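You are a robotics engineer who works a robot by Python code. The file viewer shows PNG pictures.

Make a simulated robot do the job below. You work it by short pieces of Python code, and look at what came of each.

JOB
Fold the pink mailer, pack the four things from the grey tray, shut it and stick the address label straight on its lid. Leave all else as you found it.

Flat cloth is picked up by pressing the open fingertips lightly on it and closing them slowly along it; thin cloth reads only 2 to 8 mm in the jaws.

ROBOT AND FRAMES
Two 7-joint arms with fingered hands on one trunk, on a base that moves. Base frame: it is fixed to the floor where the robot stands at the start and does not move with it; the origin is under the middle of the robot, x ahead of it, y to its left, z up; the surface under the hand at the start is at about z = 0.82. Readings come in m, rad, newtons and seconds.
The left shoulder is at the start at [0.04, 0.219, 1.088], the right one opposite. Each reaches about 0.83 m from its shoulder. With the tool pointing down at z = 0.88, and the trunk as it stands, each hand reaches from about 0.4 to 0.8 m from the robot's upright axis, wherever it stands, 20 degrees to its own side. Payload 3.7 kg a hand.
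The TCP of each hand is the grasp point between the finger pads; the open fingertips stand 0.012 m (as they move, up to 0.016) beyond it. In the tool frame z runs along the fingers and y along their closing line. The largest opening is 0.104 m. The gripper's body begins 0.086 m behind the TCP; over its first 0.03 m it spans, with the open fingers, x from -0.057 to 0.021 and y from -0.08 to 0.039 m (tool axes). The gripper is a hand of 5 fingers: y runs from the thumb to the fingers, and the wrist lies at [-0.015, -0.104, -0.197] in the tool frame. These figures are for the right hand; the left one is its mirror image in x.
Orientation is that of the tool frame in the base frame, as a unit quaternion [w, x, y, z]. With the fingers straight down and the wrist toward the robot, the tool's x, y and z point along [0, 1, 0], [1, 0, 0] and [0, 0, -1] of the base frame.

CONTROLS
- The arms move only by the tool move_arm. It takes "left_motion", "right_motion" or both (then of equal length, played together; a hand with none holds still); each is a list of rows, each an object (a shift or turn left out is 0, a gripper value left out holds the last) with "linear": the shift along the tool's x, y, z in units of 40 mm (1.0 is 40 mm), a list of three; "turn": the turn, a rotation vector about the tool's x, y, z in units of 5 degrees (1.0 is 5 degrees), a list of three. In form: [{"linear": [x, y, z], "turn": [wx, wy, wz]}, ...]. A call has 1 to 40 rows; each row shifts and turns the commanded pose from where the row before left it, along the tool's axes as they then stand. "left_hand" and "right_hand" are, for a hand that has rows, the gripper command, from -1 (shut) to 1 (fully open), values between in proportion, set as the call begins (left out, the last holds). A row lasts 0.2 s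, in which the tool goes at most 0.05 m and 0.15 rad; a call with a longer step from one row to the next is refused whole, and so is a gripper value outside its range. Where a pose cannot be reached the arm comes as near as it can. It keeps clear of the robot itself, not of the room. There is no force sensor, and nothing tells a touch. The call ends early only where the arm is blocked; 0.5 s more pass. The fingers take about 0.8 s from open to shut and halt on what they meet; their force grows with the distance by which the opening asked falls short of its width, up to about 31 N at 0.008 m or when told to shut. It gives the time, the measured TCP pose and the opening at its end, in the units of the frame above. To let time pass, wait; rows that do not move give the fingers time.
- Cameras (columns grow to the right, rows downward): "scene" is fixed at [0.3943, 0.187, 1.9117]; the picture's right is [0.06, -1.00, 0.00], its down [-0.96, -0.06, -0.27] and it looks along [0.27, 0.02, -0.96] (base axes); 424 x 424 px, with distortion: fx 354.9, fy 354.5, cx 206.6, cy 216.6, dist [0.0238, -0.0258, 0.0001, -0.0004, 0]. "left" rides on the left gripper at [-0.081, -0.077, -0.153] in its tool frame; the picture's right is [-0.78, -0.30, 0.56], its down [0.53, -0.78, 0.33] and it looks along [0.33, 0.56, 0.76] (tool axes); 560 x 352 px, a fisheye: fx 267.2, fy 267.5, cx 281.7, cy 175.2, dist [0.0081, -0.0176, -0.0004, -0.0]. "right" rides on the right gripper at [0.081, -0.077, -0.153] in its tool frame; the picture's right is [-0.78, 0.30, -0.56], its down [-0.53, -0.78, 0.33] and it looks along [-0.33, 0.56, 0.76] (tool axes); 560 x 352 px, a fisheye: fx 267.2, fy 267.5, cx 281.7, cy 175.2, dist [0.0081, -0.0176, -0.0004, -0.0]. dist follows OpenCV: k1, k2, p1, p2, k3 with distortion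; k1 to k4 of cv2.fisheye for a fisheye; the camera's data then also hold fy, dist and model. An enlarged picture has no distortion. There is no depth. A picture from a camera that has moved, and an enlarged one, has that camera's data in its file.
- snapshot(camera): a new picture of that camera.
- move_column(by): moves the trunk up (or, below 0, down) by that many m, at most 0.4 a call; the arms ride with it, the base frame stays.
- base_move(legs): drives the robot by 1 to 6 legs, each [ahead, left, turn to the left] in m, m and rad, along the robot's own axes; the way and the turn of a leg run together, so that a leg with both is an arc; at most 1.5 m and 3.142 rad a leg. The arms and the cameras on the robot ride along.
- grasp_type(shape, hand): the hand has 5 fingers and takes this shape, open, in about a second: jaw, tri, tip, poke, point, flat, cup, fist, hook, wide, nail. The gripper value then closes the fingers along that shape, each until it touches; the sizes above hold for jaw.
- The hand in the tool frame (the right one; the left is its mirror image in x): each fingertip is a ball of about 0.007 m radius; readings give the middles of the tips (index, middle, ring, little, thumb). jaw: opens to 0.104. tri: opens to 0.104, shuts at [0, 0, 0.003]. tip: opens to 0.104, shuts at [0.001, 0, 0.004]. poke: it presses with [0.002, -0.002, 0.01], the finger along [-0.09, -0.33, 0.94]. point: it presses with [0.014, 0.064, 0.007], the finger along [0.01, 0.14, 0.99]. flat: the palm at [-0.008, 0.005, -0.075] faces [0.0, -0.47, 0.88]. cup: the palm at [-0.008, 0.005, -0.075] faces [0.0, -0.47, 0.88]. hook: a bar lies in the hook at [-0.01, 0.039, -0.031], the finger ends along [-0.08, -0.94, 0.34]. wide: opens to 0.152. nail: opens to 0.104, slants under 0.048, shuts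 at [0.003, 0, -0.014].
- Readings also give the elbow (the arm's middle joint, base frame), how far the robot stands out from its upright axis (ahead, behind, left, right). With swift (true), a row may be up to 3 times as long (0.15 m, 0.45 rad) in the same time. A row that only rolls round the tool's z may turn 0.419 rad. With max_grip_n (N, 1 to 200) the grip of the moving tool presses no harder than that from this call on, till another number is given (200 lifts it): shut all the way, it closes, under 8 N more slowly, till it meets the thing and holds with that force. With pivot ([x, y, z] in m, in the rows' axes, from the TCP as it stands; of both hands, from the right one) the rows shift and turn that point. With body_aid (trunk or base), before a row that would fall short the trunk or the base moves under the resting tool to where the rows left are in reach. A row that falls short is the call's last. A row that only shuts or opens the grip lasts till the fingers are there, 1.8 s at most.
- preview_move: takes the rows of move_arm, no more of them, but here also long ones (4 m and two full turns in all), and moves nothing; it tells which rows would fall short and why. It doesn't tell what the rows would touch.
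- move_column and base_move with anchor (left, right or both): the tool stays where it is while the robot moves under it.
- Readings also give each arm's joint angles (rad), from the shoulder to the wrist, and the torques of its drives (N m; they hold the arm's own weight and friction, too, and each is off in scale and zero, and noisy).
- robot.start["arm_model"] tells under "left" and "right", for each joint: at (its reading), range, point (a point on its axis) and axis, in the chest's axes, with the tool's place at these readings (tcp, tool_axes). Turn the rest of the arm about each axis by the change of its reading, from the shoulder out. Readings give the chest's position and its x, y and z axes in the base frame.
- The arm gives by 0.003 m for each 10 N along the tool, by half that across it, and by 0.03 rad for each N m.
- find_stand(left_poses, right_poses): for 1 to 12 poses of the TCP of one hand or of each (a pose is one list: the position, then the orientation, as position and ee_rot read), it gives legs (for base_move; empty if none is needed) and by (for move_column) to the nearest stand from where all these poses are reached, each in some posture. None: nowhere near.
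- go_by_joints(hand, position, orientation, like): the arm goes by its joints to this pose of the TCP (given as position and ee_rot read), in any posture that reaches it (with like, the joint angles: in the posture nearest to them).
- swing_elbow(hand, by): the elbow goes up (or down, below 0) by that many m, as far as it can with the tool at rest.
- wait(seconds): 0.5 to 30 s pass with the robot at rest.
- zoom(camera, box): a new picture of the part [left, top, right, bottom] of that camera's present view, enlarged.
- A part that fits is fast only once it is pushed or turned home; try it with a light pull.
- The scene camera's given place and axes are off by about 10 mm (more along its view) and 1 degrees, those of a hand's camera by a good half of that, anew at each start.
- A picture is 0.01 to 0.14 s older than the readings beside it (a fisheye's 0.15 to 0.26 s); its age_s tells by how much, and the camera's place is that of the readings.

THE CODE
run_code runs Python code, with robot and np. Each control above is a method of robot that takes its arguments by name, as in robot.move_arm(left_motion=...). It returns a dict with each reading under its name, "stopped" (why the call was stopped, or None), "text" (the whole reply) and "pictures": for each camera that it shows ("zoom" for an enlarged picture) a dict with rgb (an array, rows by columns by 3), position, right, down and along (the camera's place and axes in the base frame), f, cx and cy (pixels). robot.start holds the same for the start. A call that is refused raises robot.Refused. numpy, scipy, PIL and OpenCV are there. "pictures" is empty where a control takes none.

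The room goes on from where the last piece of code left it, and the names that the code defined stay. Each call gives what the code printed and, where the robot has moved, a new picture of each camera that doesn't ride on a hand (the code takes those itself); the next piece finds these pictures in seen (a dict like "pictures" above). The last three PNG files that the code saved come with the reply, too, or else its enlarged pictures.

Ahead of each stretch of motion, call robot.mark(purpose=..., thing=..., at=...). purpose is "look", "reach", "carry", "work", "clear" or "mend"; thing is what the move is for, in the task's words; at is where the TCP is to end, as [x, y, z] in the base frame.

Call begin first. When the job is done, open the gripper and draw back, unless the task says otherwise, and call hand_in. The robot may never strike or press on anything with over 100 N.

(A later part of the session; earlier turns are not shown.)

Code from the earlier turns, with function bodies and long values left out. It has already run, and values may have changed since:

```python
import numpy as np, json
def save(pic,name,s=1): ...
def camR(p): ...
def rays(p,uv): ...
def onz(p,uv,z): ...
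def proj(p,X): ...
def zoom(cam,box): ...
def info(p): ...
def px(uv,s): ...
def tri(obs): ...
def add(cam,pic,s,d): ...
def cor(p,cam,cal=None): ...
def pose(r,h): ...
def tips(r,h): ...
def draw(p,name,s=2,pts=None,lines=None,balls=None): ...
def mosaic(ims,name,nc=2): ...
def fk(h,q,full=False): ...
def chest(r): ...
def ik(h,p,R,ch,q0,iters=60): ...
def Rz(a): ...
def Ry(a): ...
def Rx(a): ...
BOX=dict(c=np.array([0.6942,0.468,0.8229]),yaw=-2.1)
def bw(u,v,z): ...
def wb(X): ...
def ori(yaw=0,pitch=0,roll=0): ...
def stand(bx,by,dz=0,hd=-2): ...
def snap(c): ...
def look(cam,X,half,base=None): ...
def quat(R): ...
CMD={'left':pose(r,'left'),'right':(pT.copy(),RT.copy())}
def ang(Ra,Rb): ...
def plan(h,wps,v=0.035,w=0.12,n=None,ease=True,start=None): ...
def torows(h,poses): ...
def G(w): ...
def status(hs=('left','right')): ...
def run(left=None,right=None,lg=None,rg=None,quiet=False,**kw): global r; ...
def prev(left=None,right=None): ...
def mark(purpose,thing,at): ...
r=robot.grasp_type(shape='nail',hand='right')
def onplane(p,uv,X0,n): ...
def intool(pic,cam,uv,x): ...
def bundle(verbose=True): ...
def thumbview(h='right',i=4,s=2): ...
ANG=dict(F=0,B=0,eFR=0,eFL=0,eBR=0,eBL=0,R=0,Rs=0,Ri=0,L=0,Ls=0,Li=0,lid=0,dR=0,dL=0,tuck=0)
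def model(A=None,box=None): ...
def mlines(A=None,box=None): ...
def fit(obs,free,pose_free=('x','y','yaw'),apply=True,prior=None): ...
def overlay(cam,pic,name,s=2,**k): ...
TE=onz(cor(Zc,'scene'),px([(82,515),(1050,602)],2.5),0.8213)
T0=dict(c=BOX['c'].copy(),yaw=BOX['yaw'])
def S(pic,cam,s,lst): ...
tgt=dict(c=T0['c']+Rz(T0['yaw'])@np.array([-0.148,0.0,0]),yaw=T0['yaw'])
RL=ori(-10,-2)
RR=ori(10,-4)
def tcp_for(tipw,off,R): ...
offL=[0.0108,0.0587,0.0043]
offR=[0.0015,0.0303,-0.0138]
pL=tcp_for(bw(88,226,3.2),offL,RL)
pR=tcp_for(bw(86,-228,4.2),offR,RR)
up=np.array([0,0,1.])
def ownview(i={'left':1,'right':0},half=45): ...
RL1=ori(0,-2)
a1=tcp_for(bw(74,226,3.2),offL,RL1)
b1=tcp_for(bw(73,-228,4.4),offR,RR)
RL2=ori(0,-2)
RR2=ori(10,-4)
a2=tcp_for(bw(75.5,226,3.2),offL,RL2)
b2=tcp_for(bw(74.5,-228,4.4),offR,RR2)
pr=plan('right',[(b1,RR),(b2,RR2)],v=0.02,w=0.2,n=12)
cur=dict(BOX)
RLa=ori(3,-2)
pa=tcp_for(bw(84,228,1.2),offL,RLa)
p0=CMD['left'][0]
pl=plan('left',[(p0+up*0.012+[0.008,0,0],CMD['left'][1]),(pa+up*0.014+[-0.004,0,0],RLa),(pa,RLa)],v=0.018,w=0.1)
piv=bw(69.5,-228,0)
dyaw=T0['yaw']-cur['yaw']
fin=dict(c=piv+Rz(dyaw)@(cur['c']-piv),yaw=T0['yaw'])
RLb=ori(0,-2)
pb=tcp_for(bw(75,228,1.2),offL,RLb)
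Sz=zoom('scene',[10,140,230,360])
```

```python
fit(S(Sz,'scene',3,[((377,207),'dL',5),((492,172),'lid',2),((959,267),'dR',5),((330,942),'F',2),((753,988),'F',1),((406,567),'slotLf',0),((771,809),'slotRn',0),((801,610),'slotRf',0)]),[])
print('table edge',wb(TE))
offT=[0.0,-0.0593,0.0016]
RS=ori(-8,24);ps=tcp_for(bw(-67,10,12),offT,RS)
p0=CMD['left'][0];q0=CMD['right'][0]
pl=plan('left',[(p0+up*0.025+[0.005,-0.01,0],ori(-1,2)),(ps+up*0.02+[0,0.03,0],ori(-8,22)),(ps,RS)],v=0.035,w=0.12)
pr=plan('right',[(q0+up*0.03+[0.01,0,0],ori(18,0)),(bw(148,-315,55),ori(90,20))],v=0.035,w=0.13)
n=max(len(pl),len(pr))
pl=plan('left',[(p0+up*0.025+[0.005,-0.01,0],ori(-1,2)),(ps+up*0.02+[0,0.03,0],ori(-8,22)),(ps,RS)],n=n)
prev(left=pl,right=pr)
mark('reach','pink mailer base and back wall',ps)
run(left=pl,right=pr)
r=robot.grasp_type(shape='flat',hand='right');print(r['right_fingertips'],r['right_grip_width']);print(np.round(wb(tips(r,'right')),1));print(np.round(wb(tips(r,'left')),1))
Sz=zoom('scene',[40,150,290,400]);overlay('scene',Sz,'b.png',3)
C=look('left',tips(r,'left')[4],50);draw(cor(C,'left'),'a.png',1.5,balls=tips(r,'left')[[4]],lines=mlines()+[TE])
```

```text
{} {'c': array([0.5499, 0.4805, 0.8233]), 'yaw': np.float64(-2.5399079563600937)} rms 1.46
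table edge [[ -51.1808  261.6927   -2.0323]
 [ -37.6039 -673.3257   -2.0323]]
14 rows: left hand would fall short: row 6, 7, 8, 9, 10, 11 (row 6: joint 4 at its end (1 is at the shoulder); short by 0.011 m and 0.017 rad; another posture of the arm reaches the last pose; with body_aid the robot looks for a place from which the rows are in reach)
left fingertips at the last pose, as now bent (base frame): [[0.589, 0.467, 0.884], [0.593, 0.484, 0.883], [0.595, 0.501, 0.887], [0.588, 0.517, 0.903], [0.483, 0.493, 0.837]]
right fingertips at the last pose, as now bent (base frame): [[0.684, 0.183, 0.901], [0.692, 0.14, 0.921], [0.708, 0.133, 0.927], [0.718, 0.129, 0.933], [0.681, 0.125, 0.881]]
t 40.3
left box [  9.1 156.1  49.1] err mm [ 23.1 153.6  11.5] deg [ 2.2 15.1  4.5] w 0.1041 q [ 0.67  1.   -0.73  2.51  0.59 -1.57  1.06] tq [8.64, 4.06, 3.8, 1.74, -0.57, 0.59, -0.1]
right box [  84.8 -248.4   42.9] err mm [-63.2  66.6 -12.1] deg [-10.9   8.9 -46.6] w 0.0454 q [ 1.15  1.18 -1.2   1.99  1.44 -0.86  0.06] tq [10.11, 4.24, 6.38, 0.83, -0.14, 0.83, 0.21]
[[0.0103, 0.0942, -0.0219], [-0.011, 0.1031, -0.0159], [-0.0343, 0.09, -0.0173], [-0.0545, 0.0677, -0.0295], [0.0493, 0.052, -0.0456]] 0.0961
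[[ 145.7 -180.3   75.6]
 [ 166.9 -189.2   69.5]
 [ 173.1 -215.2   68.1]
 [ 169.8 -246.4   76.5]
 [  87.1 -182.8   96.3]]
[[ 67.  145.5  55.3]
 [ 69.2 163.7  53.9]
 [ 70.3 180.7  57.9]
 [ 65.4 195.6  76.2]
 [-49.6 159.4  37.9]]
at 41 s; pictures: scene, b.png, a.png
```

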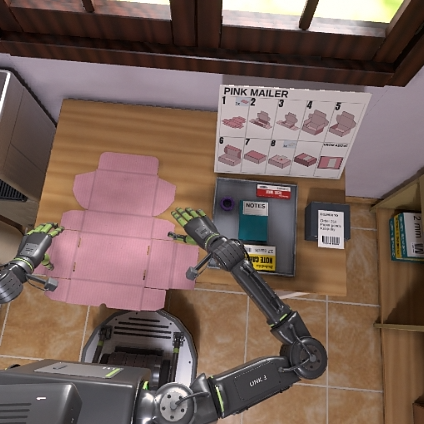

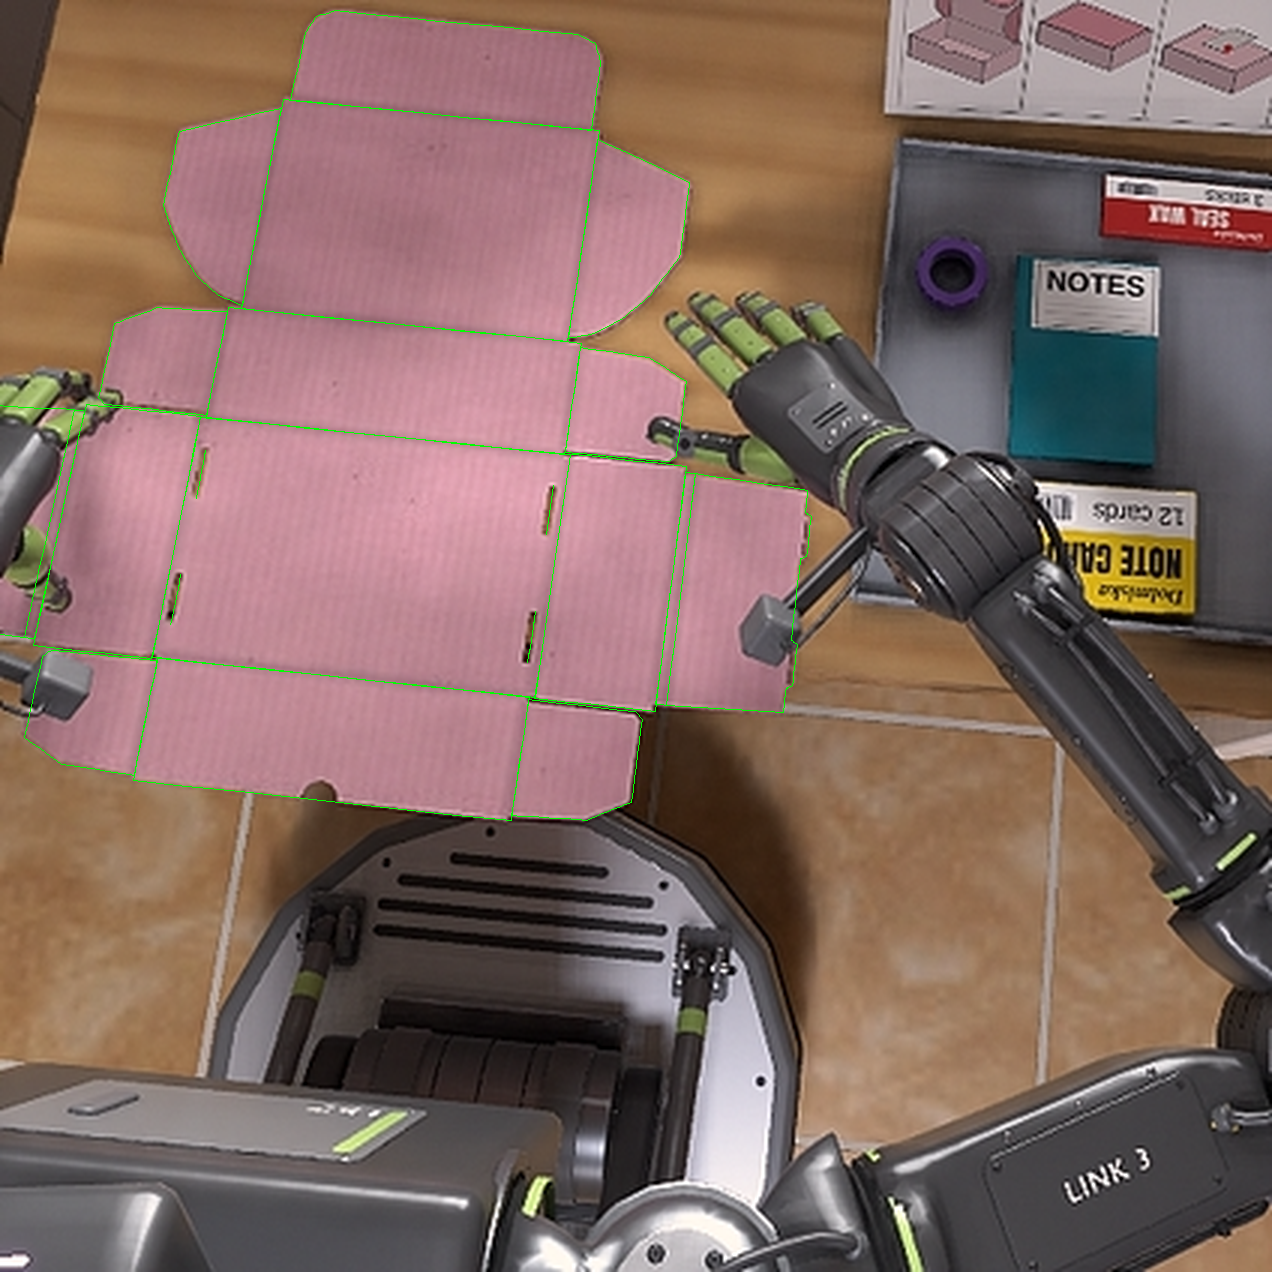

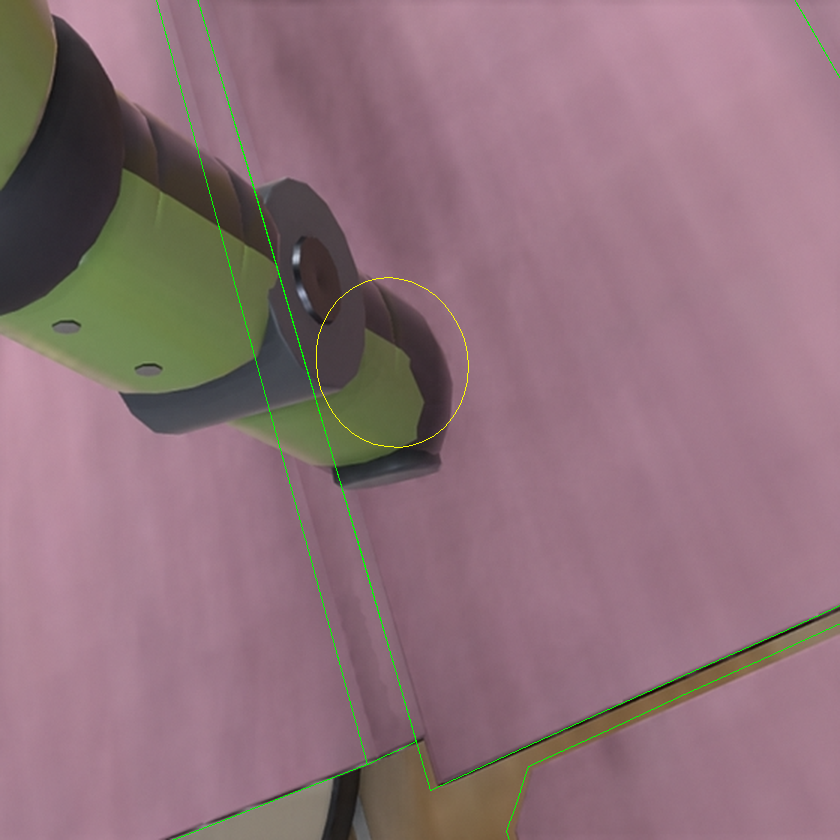

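```python
CMD['left']=pose(r,'left');CMD['right']=pose(r,'right')
def go(left=None,right=None,**kw):
    a={};n=max(len(left or []),len(right or []))
    for h,ps in(('left',left),('right',right)):
        if ps: a[h+'_motion']=torows(h,list(ps)+[ps[-1]]*(n-len(ps)))
    t=robot.preview_move(**a)['text']
    if 'every row is in reach' not in t: raise RuntimeError('preview: '+t)
    return run(left=left,right=right,**kw)
E1=look('left',bw(-130,60,0),70);E2=look('right',bw(-120,-60,0),60);E3=look('left',bw(-110,160,0),60)
mosaic([overlay('left',E1,'a.png',1.5),overlay('right',E2,'a.png',1.5),overlay('left',E3,'a.png',1.5),overlay('right',snap('right'),'a.png',1.5)],'a.png')
```

```text
at 41 s; pictures: a.png
```

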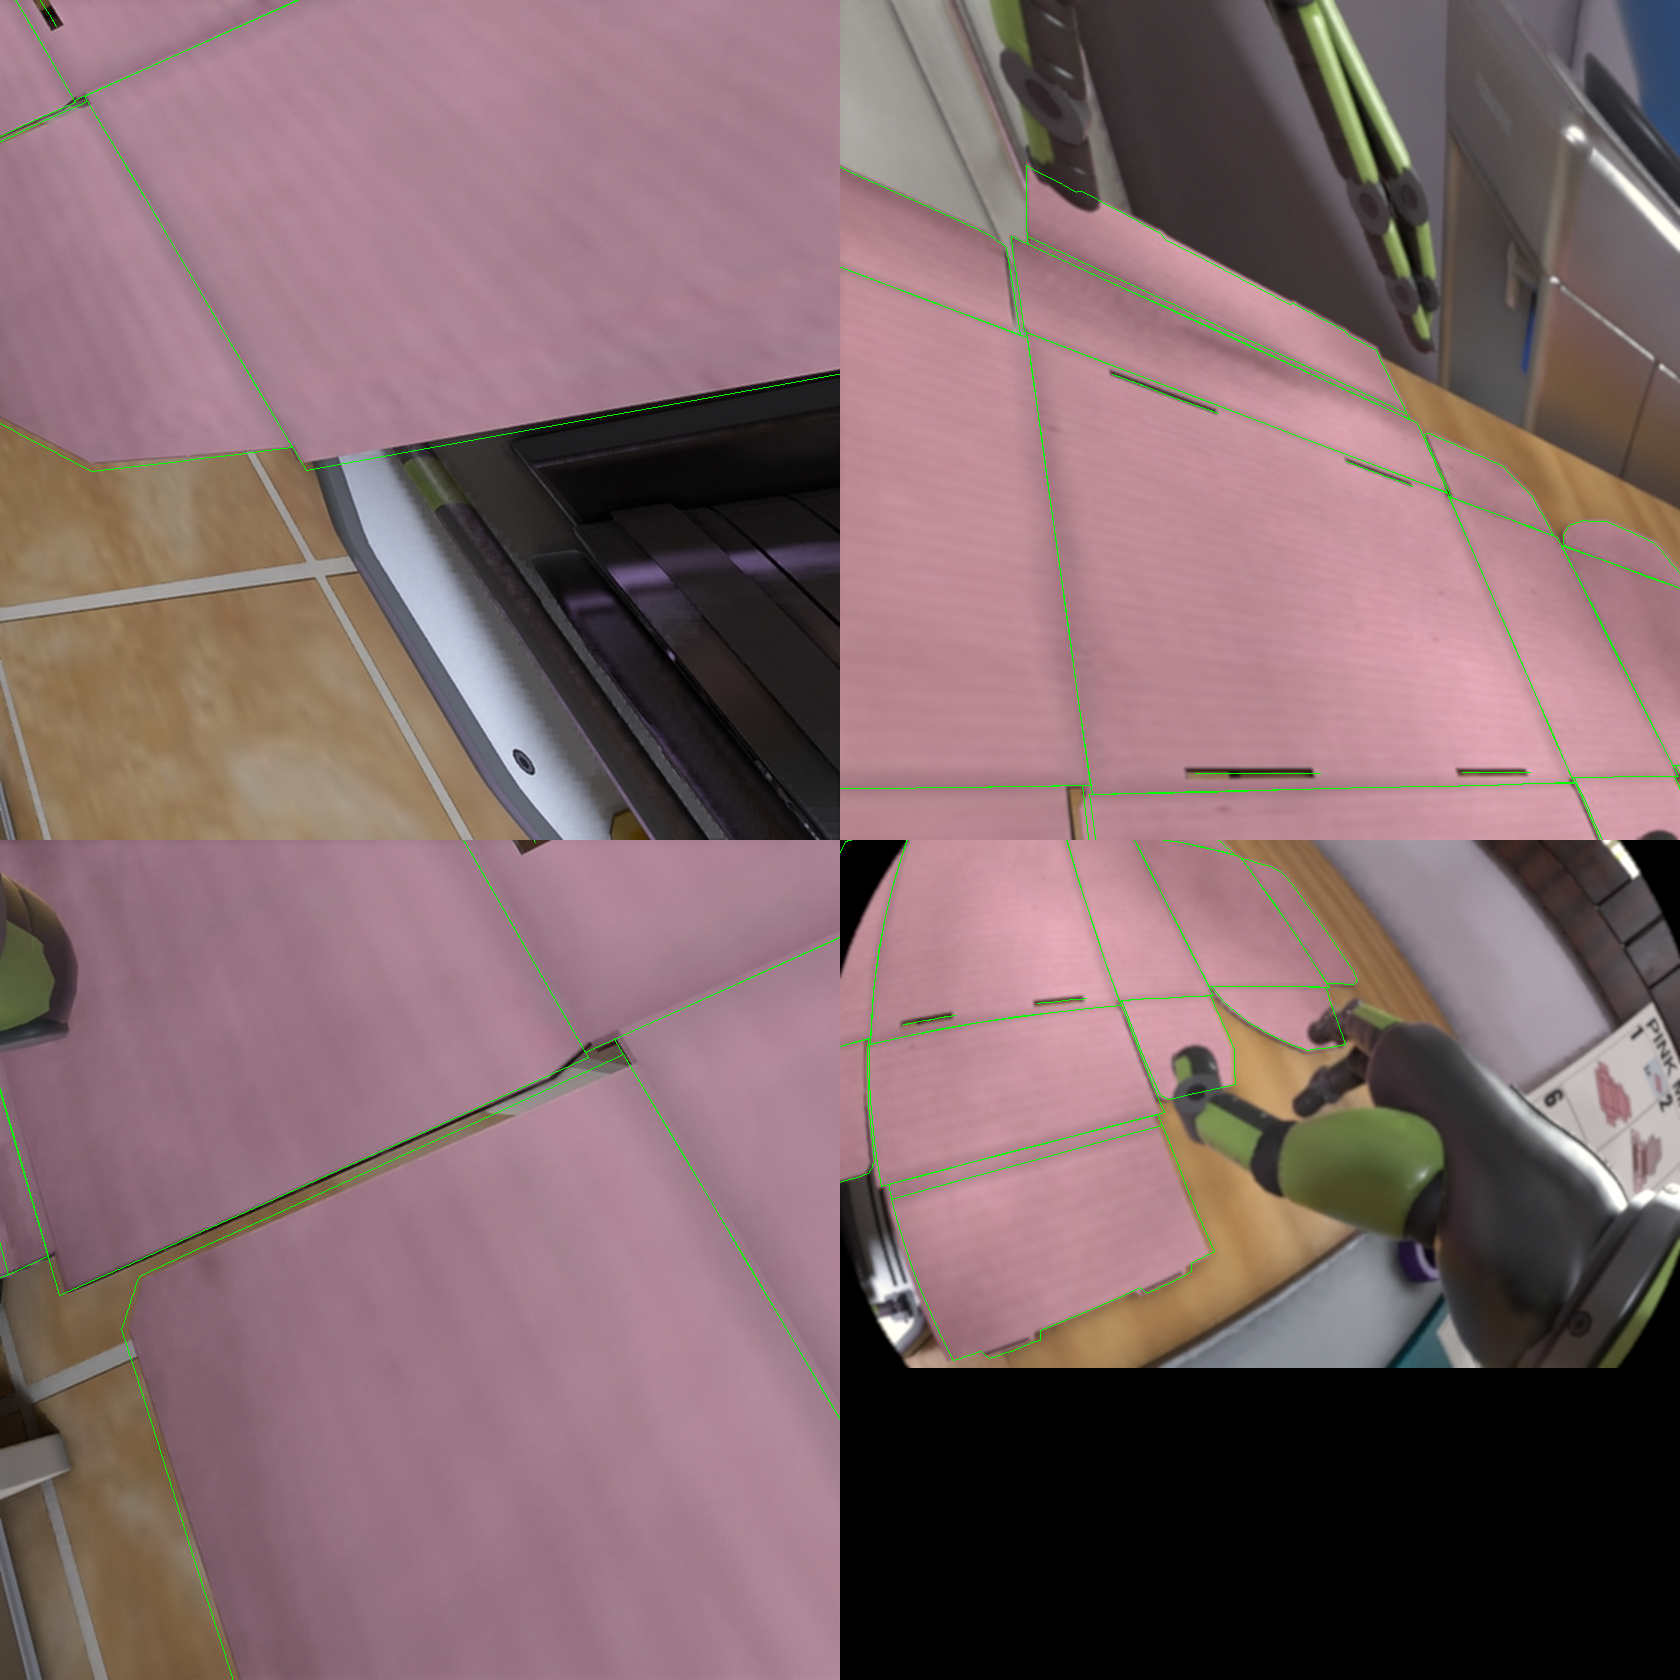

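```python
import inspect
src=inspect.getsource(model) if False else None
_model=model
def model(A=None,box=None):
    M=_model(A,box)
    for k in('eFR','eFL','eBR','eBL'):
        P=M[k];t=(P[5]-P[0]);t/=np.linalg.norm(t);P[0]+=t*0.002;P[1]+=t*0.0018;P[2]+=t*0.002
    return M
offM=np.array([-0.011,0.1031,-0.0159]);offTh=np.array([0.0493,0.052,-0.0456]);offI=np.array([0.0103,0.0942,-0.0219])
RF=ori(90,14);pf=tcp_for(bw(165,-200,22),offM,RF)
ps=tcp_for(bw(-67,0,12),offT,RS)
wl=[(bw(30,95,45),ori(-5,13)),(ps+up*0.012+[0.008,0.012,0],ori(-8,22)),(ps,RS)]
pr=plan('right',[(pf+up*0.02+[-0.01,0,0],ori(78,12)),(pf,RF)],v=0.03,w=0.12)
pl=plan('left',wl,n=len(pr))
mark('reach','pink mailer base and back wall',ps)
go(left=pl,right=pr)
print(np.round(wb(tips(r,'right')),1));print(np.round(wb(tips(r,'left')),1))
Sz=zoom('scene',[40,150,290,400]);overlay('scene',Sz,'b.png',3)
C=look('left',tips(r,'left')[4],50);C2=look('left',bw(140,-300,40),60)
mosaic([draw(cor(C,'left'),'a.png',1.5,balls=tips(r,'left')[[4]],lines=mlines()+[TE]),draw(cor(C2,'left'),'a.png',1.5,balls=tips(r,'right'))],'a.png')
```

```text
t 44.4
left box [-14.5  -5.8  38.9] err mm [-0.5  1.7  1.3] deg [-0.2  0.   0.1] w 0.1041 q [ 0.72  0.44 -1.27  2.5  -0.18 -1.85  1.15] tq [9.69, 0.1, 2.89, 2.98, -0.73, 0.62, -0.1]
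right box [ 153.4 -296.   -18.6] err mm [-0.6  0.2 -0.3] deg [ 0.1 -0.1  0.2] w 0.0004 q [ 1.13  0.78 -1.1   1.    2.12 -1.41 -1.51] tq [15.44, 4.2, 5.49, 1.59, 0.94, 0.05, 0.16]
[[ 141.5 -209.3   27.3]
 [ 164.2 -197.4   26.5]
 [ 186.  -206.9   28.2]
 [ 208.4 -231.2   35.9]
 [ 111.7 -252.3   39.9]]
[[ 38.5 -20.3  60.4]
 [ 42.4  -2.3  59.4]
 [ 43.8  14.6  63.2]
 [ 35.5  30.6  79.3]
 [-68.    1.3  12.7]]
at 44 s; pictures: scene, b.png, a.png
```

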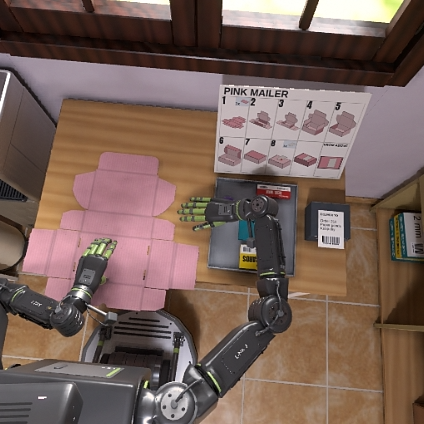

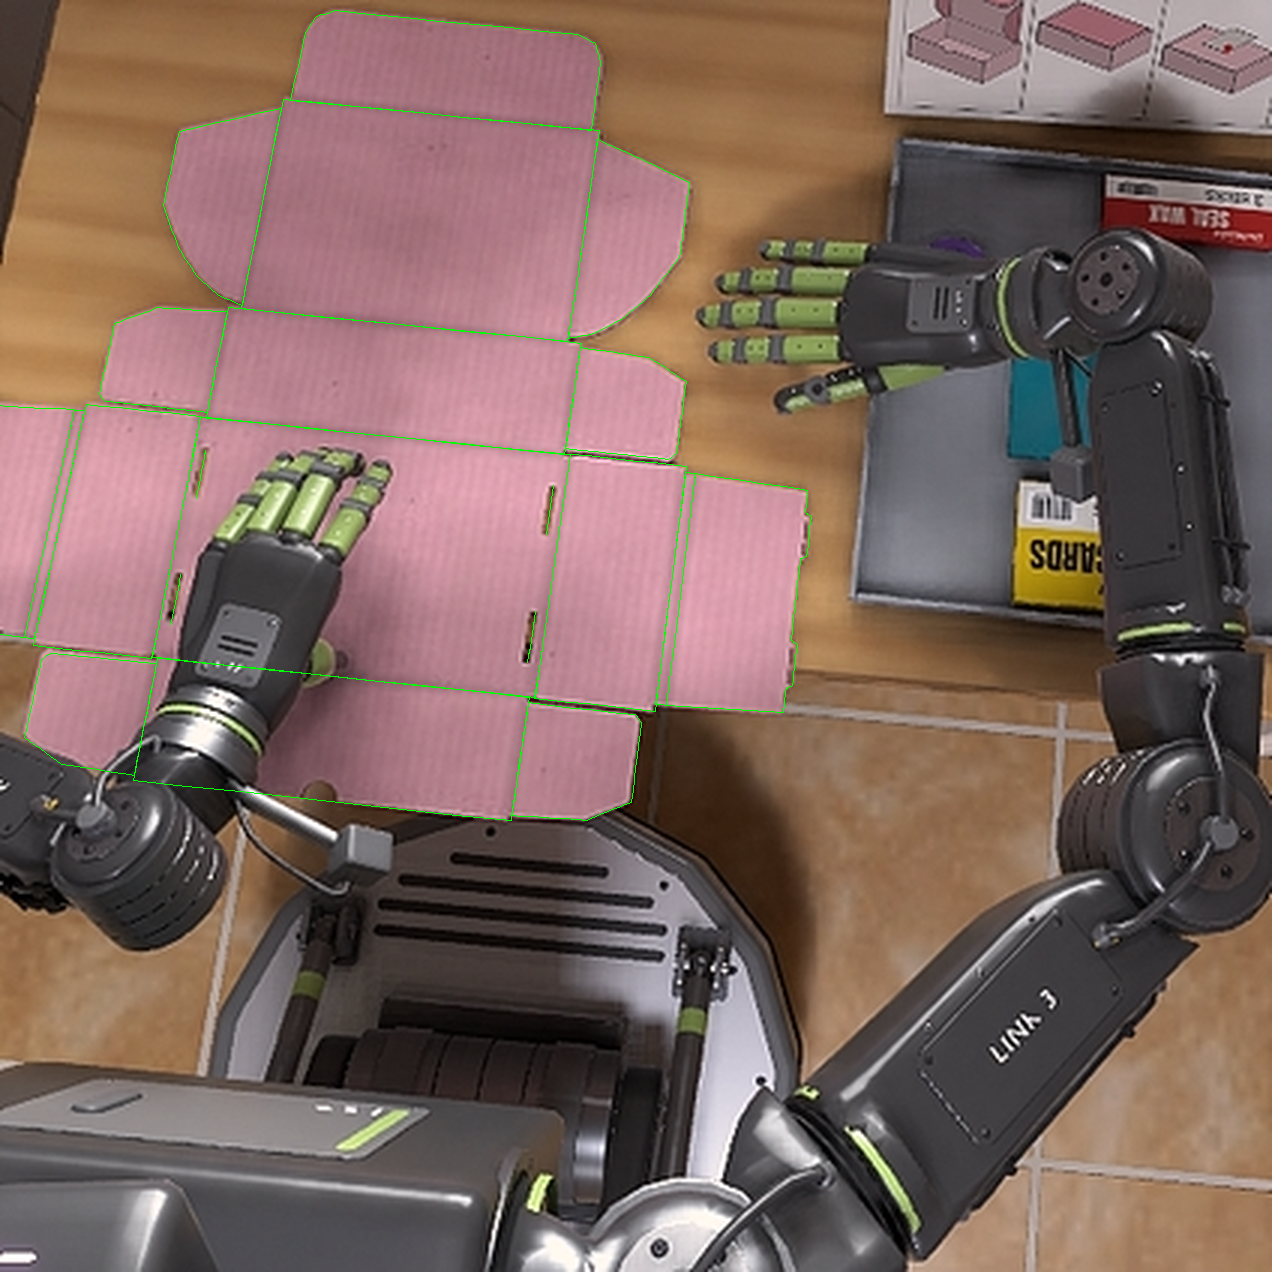

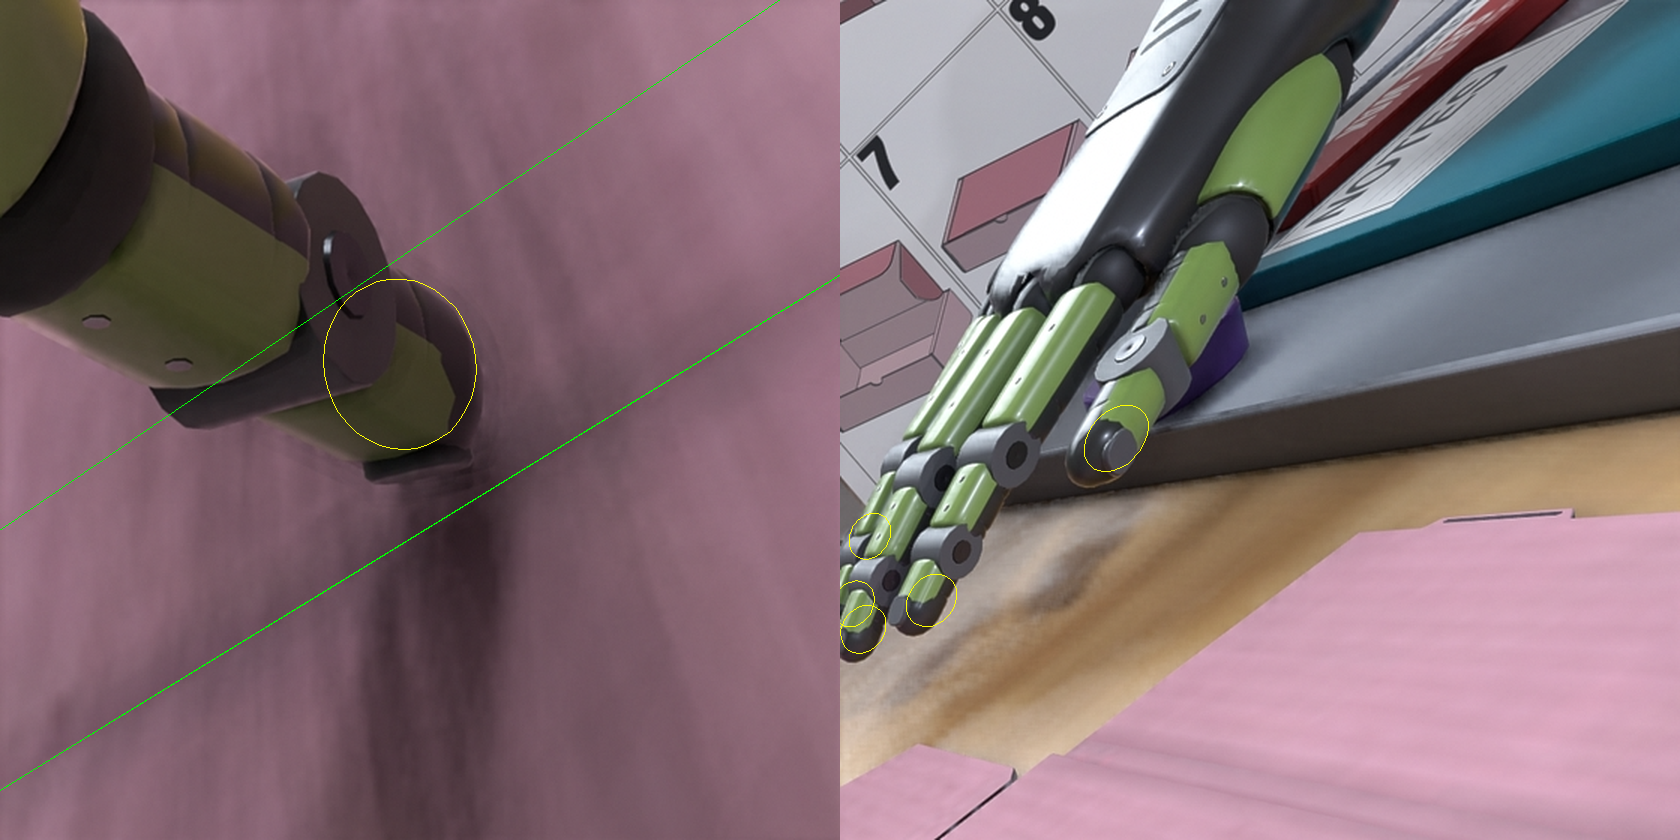

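```python
print(r['right_fingertips'])
ps2=tcp_for(bw(-68,0,-4.5),offT,RS)
mark('work','pink mailer base',ps2)
go(left=plan('left',[(ps2,RS)],n=7),rg=-1)
print(r['right_fingertips'],r['right_grip_width']);print(np.round(wb(tips(r,'right')),1));print(np.round(wb(tips(r,'left')),1)[4])
def both(name='a.png',s=1.5,ov=True):
    global LP,RP
    LP=snap('left');RP=snap('right')
    ims=[overlay(c,p,name,s) if ov else draw(cor(p,c),name,s) for c,p in(('left',LP),('right',RP))];mosaic(ims,name,1)
both(s=2,ov=False)
```

```text
[[0.0115, 0.0954, -0.0234], [-0.0113, 0.1066, -0.0197], [-0.033, 0.0977, -0.0237], [-0.0553, 0.076, -0.037], [0.0414, 0.0569, -0.0461]]
t 46.1
left box [-16.4  -7.8  23.4] err mm [-1.4 -0.3  2.3] deg [-0.2  0.2  0.2] w 0.1021 q [ 0.69  0.45 -1.29  2.48 -0.21 -1.82  1.16] tq [7.8, 0.86, 1.93, 1.68, -0.25, 0.19, -0.2]
right box [ 153.2 -296.   -18.5] err mm [-0.8  0.2 -0.2] deg [ 0.1 -0.2  0.2] w 0.0004 q [ 1.13  0.78 -1.1   1.    2.12 -1.41 -1.51] tq [15.25, 3.28, 5.25, 1.18, 0.93, 0.04, 0.16]
[[0.0115, 0.0954, -0.0234], [-0.0113, 0.1066, -0.0197], [-0.033, 0.0977, -0.0237], [-0.0553, 0.076, -0.037], [0.0414, 0.0569, -0.0461]] 0.0004
[[ 141.2 -209.3   27.4]
 [ 164.  -197.4   26.6]
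 [ 185.7 -207.    28.4]
 [ 208.1 -231.2   36.1]
 [ 111.4 -252.3   39.9]]
[-69.7  -0.6  -2.8]
at 46 s; pictures: scene, a.png
```

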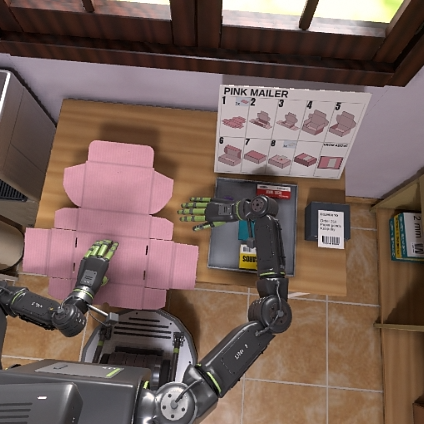

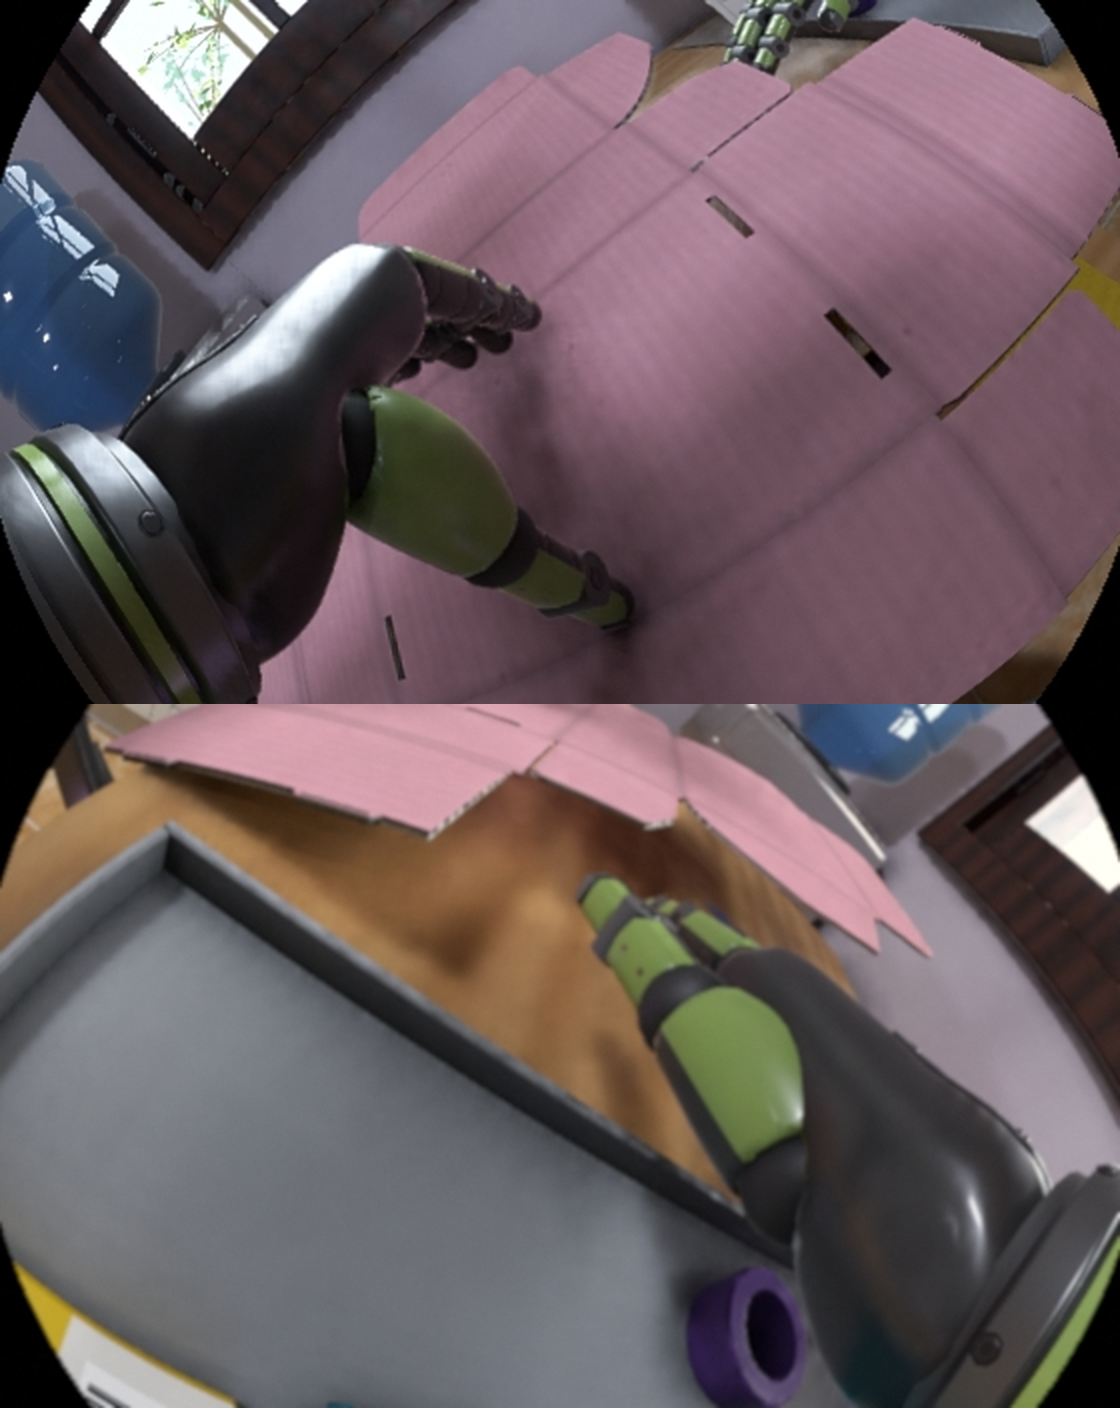

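```python
FLATBOX=dict(BOX);FLATBOX['c']=BOX['c'].copy()
E=bw(-47.4,0,-2)
TB=dict(c=E+Rz(BOX['yaw'])@Ry(-22)@np.array([0.0474,0,0.002]),yaw=BOX['yaw'],tilt=-22)
G1=zoom('right',[150,0,480,150]);G2=zoom('left',[240,0,480,140]);Sz=zoom('scene',[10,120,230,340])
mosaic([draw(cor(G1,'right'),'a.png',2,lines=mlines(box=TB)),draw(cor(G2,'left'),'a.png',2,lines=mlines(box=TB))],'a.png')
draw(cor(Sz,'scene'),'b.png',3,lines=mlines(box=TB));
```

```text
at 46 s; pictures: b.png
```

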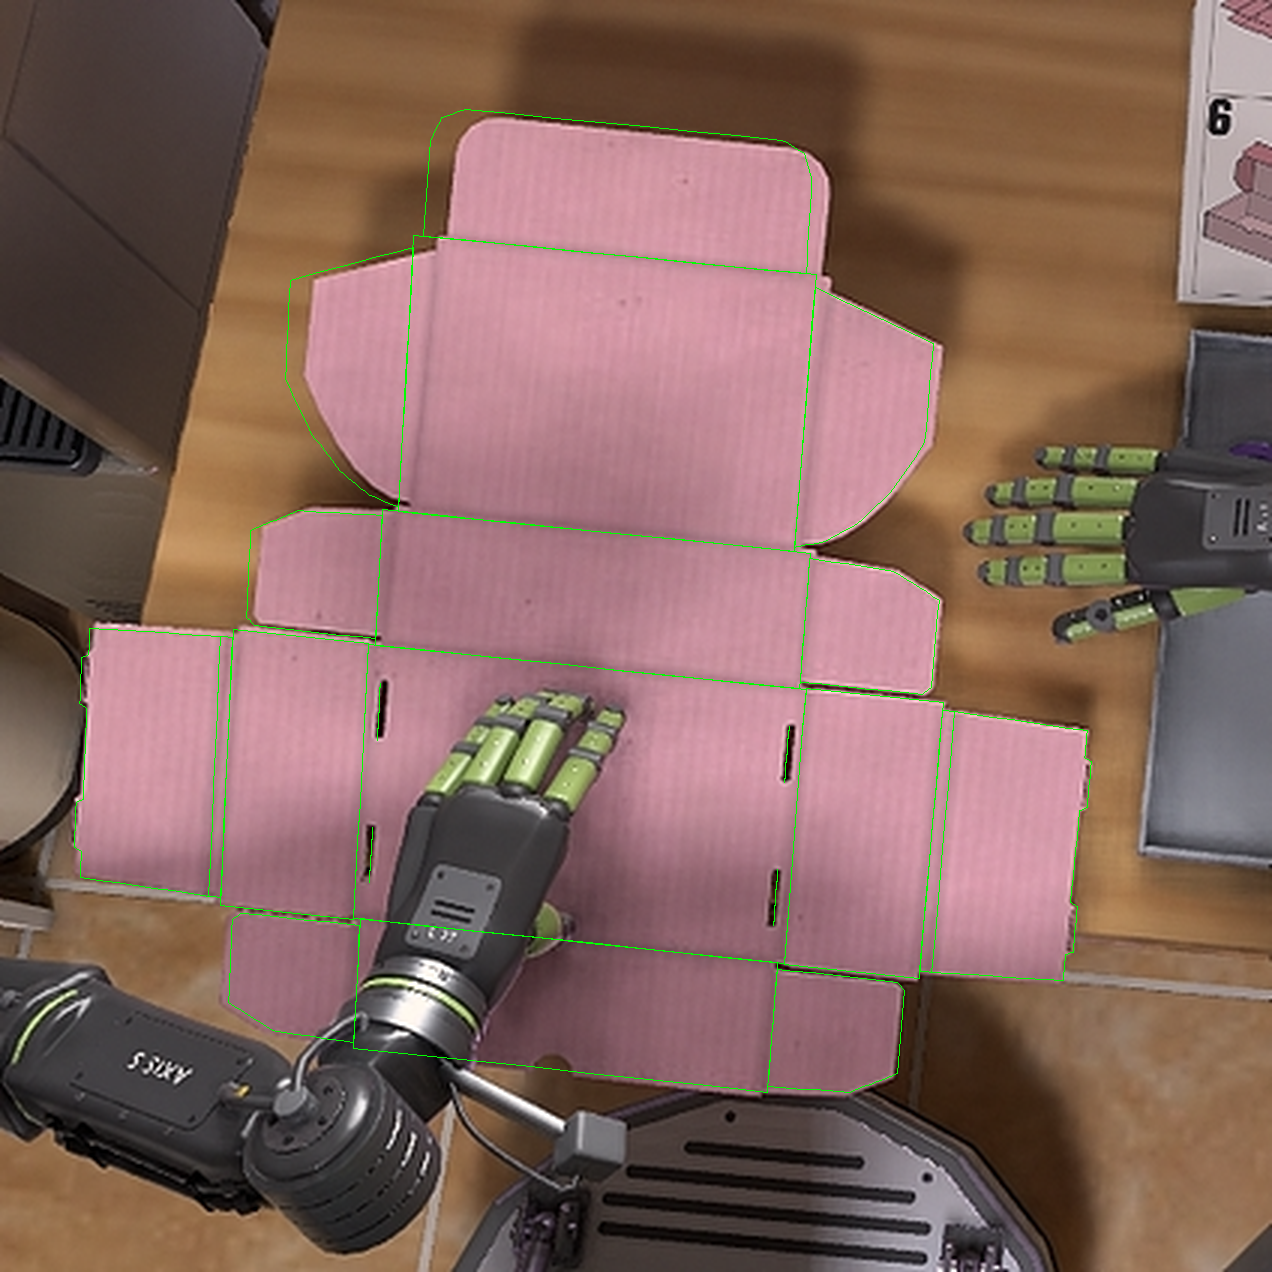

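```python
BOX.update(TB)
fit(S(Sz,'scene',3,[((315,280),'dL',5),((439,237),'lid',2),((831,279),'lid',1),((942,347),'dR',5),((1088,731),'Ri',10),((93,623),'Li',10),((80,877),'Li',1),((1065,980),'Ri',1),((258,529),'eBL',3),((941,600),'eBR',3)]),['B','lid'],pose_free=('x','y','z','yaw','tilt'))
overlay('right',G1,'c.png',2);
```

```text
{'B': -3.8, 'lid': -4.4} {'c': array([0.5465, 0.4799, 0.8418]), 'yaw': np.float64(-2.751833245685572), 'tilt': np.float64(-20.99311104314114)} rms 0.99
at 46 s; pictures: c.png
```

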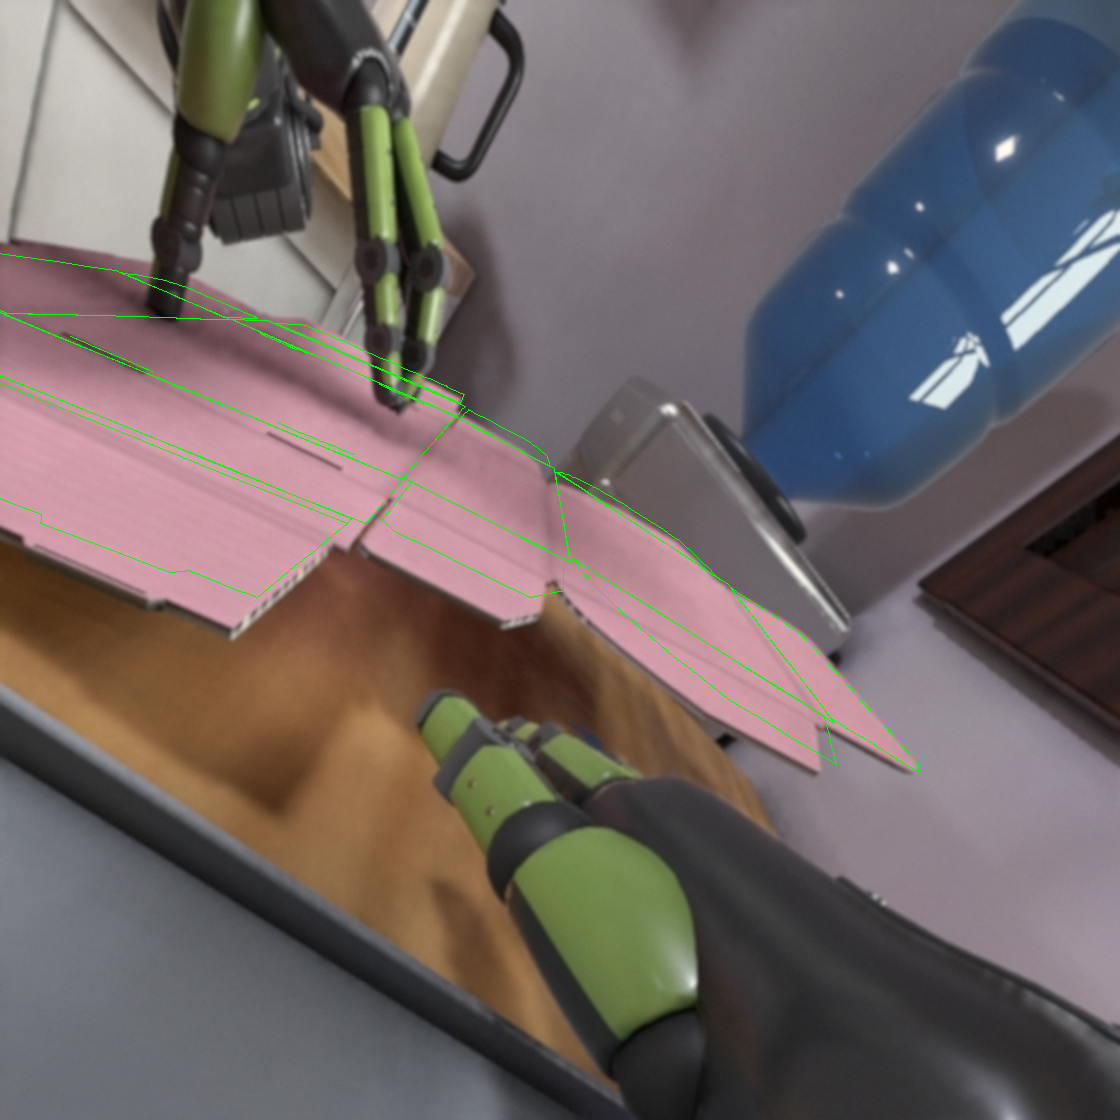

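```python
fit(S(Sz,'scene',3,[((315,280),'dL',5),((439,237),'lid',2),((831,279),'lid',1),((942,347),'dR',5),((1088,731),'Ri',10),((93,623),'Li',10),((80,877),'Li',1),((1065,980),'Ri',1),((258,529),'eBL',3),((941,600),'eBR',3)])+S(G1,'right',2,[((233,631),'Ri',10),((503,622),'eBR',3),((361,546),'eBR',2),((818,769),'dR',5),((553,583),'lid',0),((268,434),'slotRf',1),((341,468),'slotRf',0)]),['B','lid'],pose_free=('x','y','z','yaw','tilt'))
M=model();TILTED=dict(BOX);BOX.clear();BOX.update(FLATBOX)
for k in('eBR','dR','Ri','B'): print(k,np.round(wb(M[k])))
```

```text
{'B': -4.8, 'lid': 1.6} {'c': array([0.5465, 0.4815, 0.8361]), 'yaw': np.float64(-2.9233717708177025), 'tilt': np.float64(-19.455013856922385)} rms 2.43
eBR [[  70. -113.   39.]
 [  70. -178.   39.]
 [  74. -183.   40.]
 [ 119. -183.   51.]
 [ 132. -158.   55.]
 [ 134. -114.   55.]]
dR [[ 139. -105.   57.]
 [ 143. -121.   58.]
 [ 154. -137.   61.]
 [ 171. -153.   66.]
 [ 197. -169.   74.]
 [ 247. -169.   88.]
 [ 269. -106.   95.]]
Ri [[ -72. -195.  -11.]
 [ -70. -266.  -10.]
 [ -56. -266.   -5.]
 [ -54. -270.   -5.]
 [ -31. -270.    4.]
 [ -29. -266.    4.]
 [  18. -266.   21.]
 [  20. -270.   22.]
 [  44. -270.   30.]
 [  46. -266.   31.]
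 [  59. -267.   35.]
 [  63. -196.   36.]]
B [[  67. -113.   38.]
 [ 137. -114.   56.]
 [ 138.  113.   56.]
 [  68.  114.   38.]]
at 46 s; pictures: none, as the robot has not moved
```

```python
offTh=np.array([0.0414,0.0569,-0.0461])
RF2=ori(90,22)
w1=(tcp_for(bw(122,-205,24),offTh,ori(90,19)),ori(90,19));w2=(tcp_for(bw(128,-102,16),offTh,RF2),RF2)
mark('reach','pink mailer back wall',w2[0])
go(right=plan('right',[w1,w2],v=0.025))
print(np.round(wb(tips(r,'right')),1))
RH=ori(-8,-3);ph=tcp_for(bw(22,0,1.5),offL,RH)
p0=CMD['left'][0]
pl=plan('left',[(tcp_for(bw(34,0,30),offL,ori(-8,8)),ori(-8,8)),(tcp_for(bw(23,0,12),offL,RH),RH),(ph,RH)],v=0.012,w=0.07)
mark('work','pink mailer base',ph)
go(left=pl)
print(np.round(wb(tips(r,'left')),1))
ANG.update(B=24,lid=0)
both(s=2);Sz=zoom('scene',[10,120,230,340]);overlay('scene',Sz,'b.png',3);
```

```text
t 48.3
left box [-15.   -7.7  25.1] err mm [ 0.  -0.3  4. ] deg [-0.4  0.2  0.2] w 0.1001 q [ 0.69  0.45 -1.29  2.48 -0.21 -1.82  1.17] tq [7.6, 0.81, 1.89, 2.05, -0.3, 0.14, -0.19]
right box [ 169.1 -135.9  -48.7] err mm [-0.3  1.6 -0.7] deg [-0.3  0.2  0.2] w 0.0004 q [ 1.06  0.53 -1.11  1.    2.12 -1.18 -1.44] tq [16.68, 1.98, 5.3, 2.13, 0.95, 0.14, 0.12]
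[[ 157.4  -55.9    8.3]
 [ 180.2  -44.     8.9]
 [ 201.9  -53.7    9.3]
 [ 224.4  -78.7   13.5]
 [ 128.9 -100.5   16.5]]
t 50.9
left box [-33.4  -1.8  14.8] err mm [4.  0.8 5.9] deg [-0.3 -1.8  0.4] w 0.1041 q [ 0.9   0.41 -1.16  2.37  0.49 -1.97  1.28] tq [6.87, 0.52, 0.75, 1.19, 1.1, -0.07, -0.12]
right box [ 168.9 -135.3  -49.6] err mm [-0.5  2.2 -1.6] deg [-0.3 -0.1  0.2] w 0.0962 q [ 1.05  0.53 -1.11  1.    2.12 -1.18 -1.44] tq [18.64, 1.23, 7.01, 3.43, 1.86, 0.31, 0.35]
[[ 23.6 -16.6  11.1]
 [ 32.1  -0.   11.5]
 [ 29.9  18.2  13.6]
 [ 29.3  33.   32.7]
 [-92.4   5.3  13.6]]
at 51 s; pictures: scene, a.png, b.png
```

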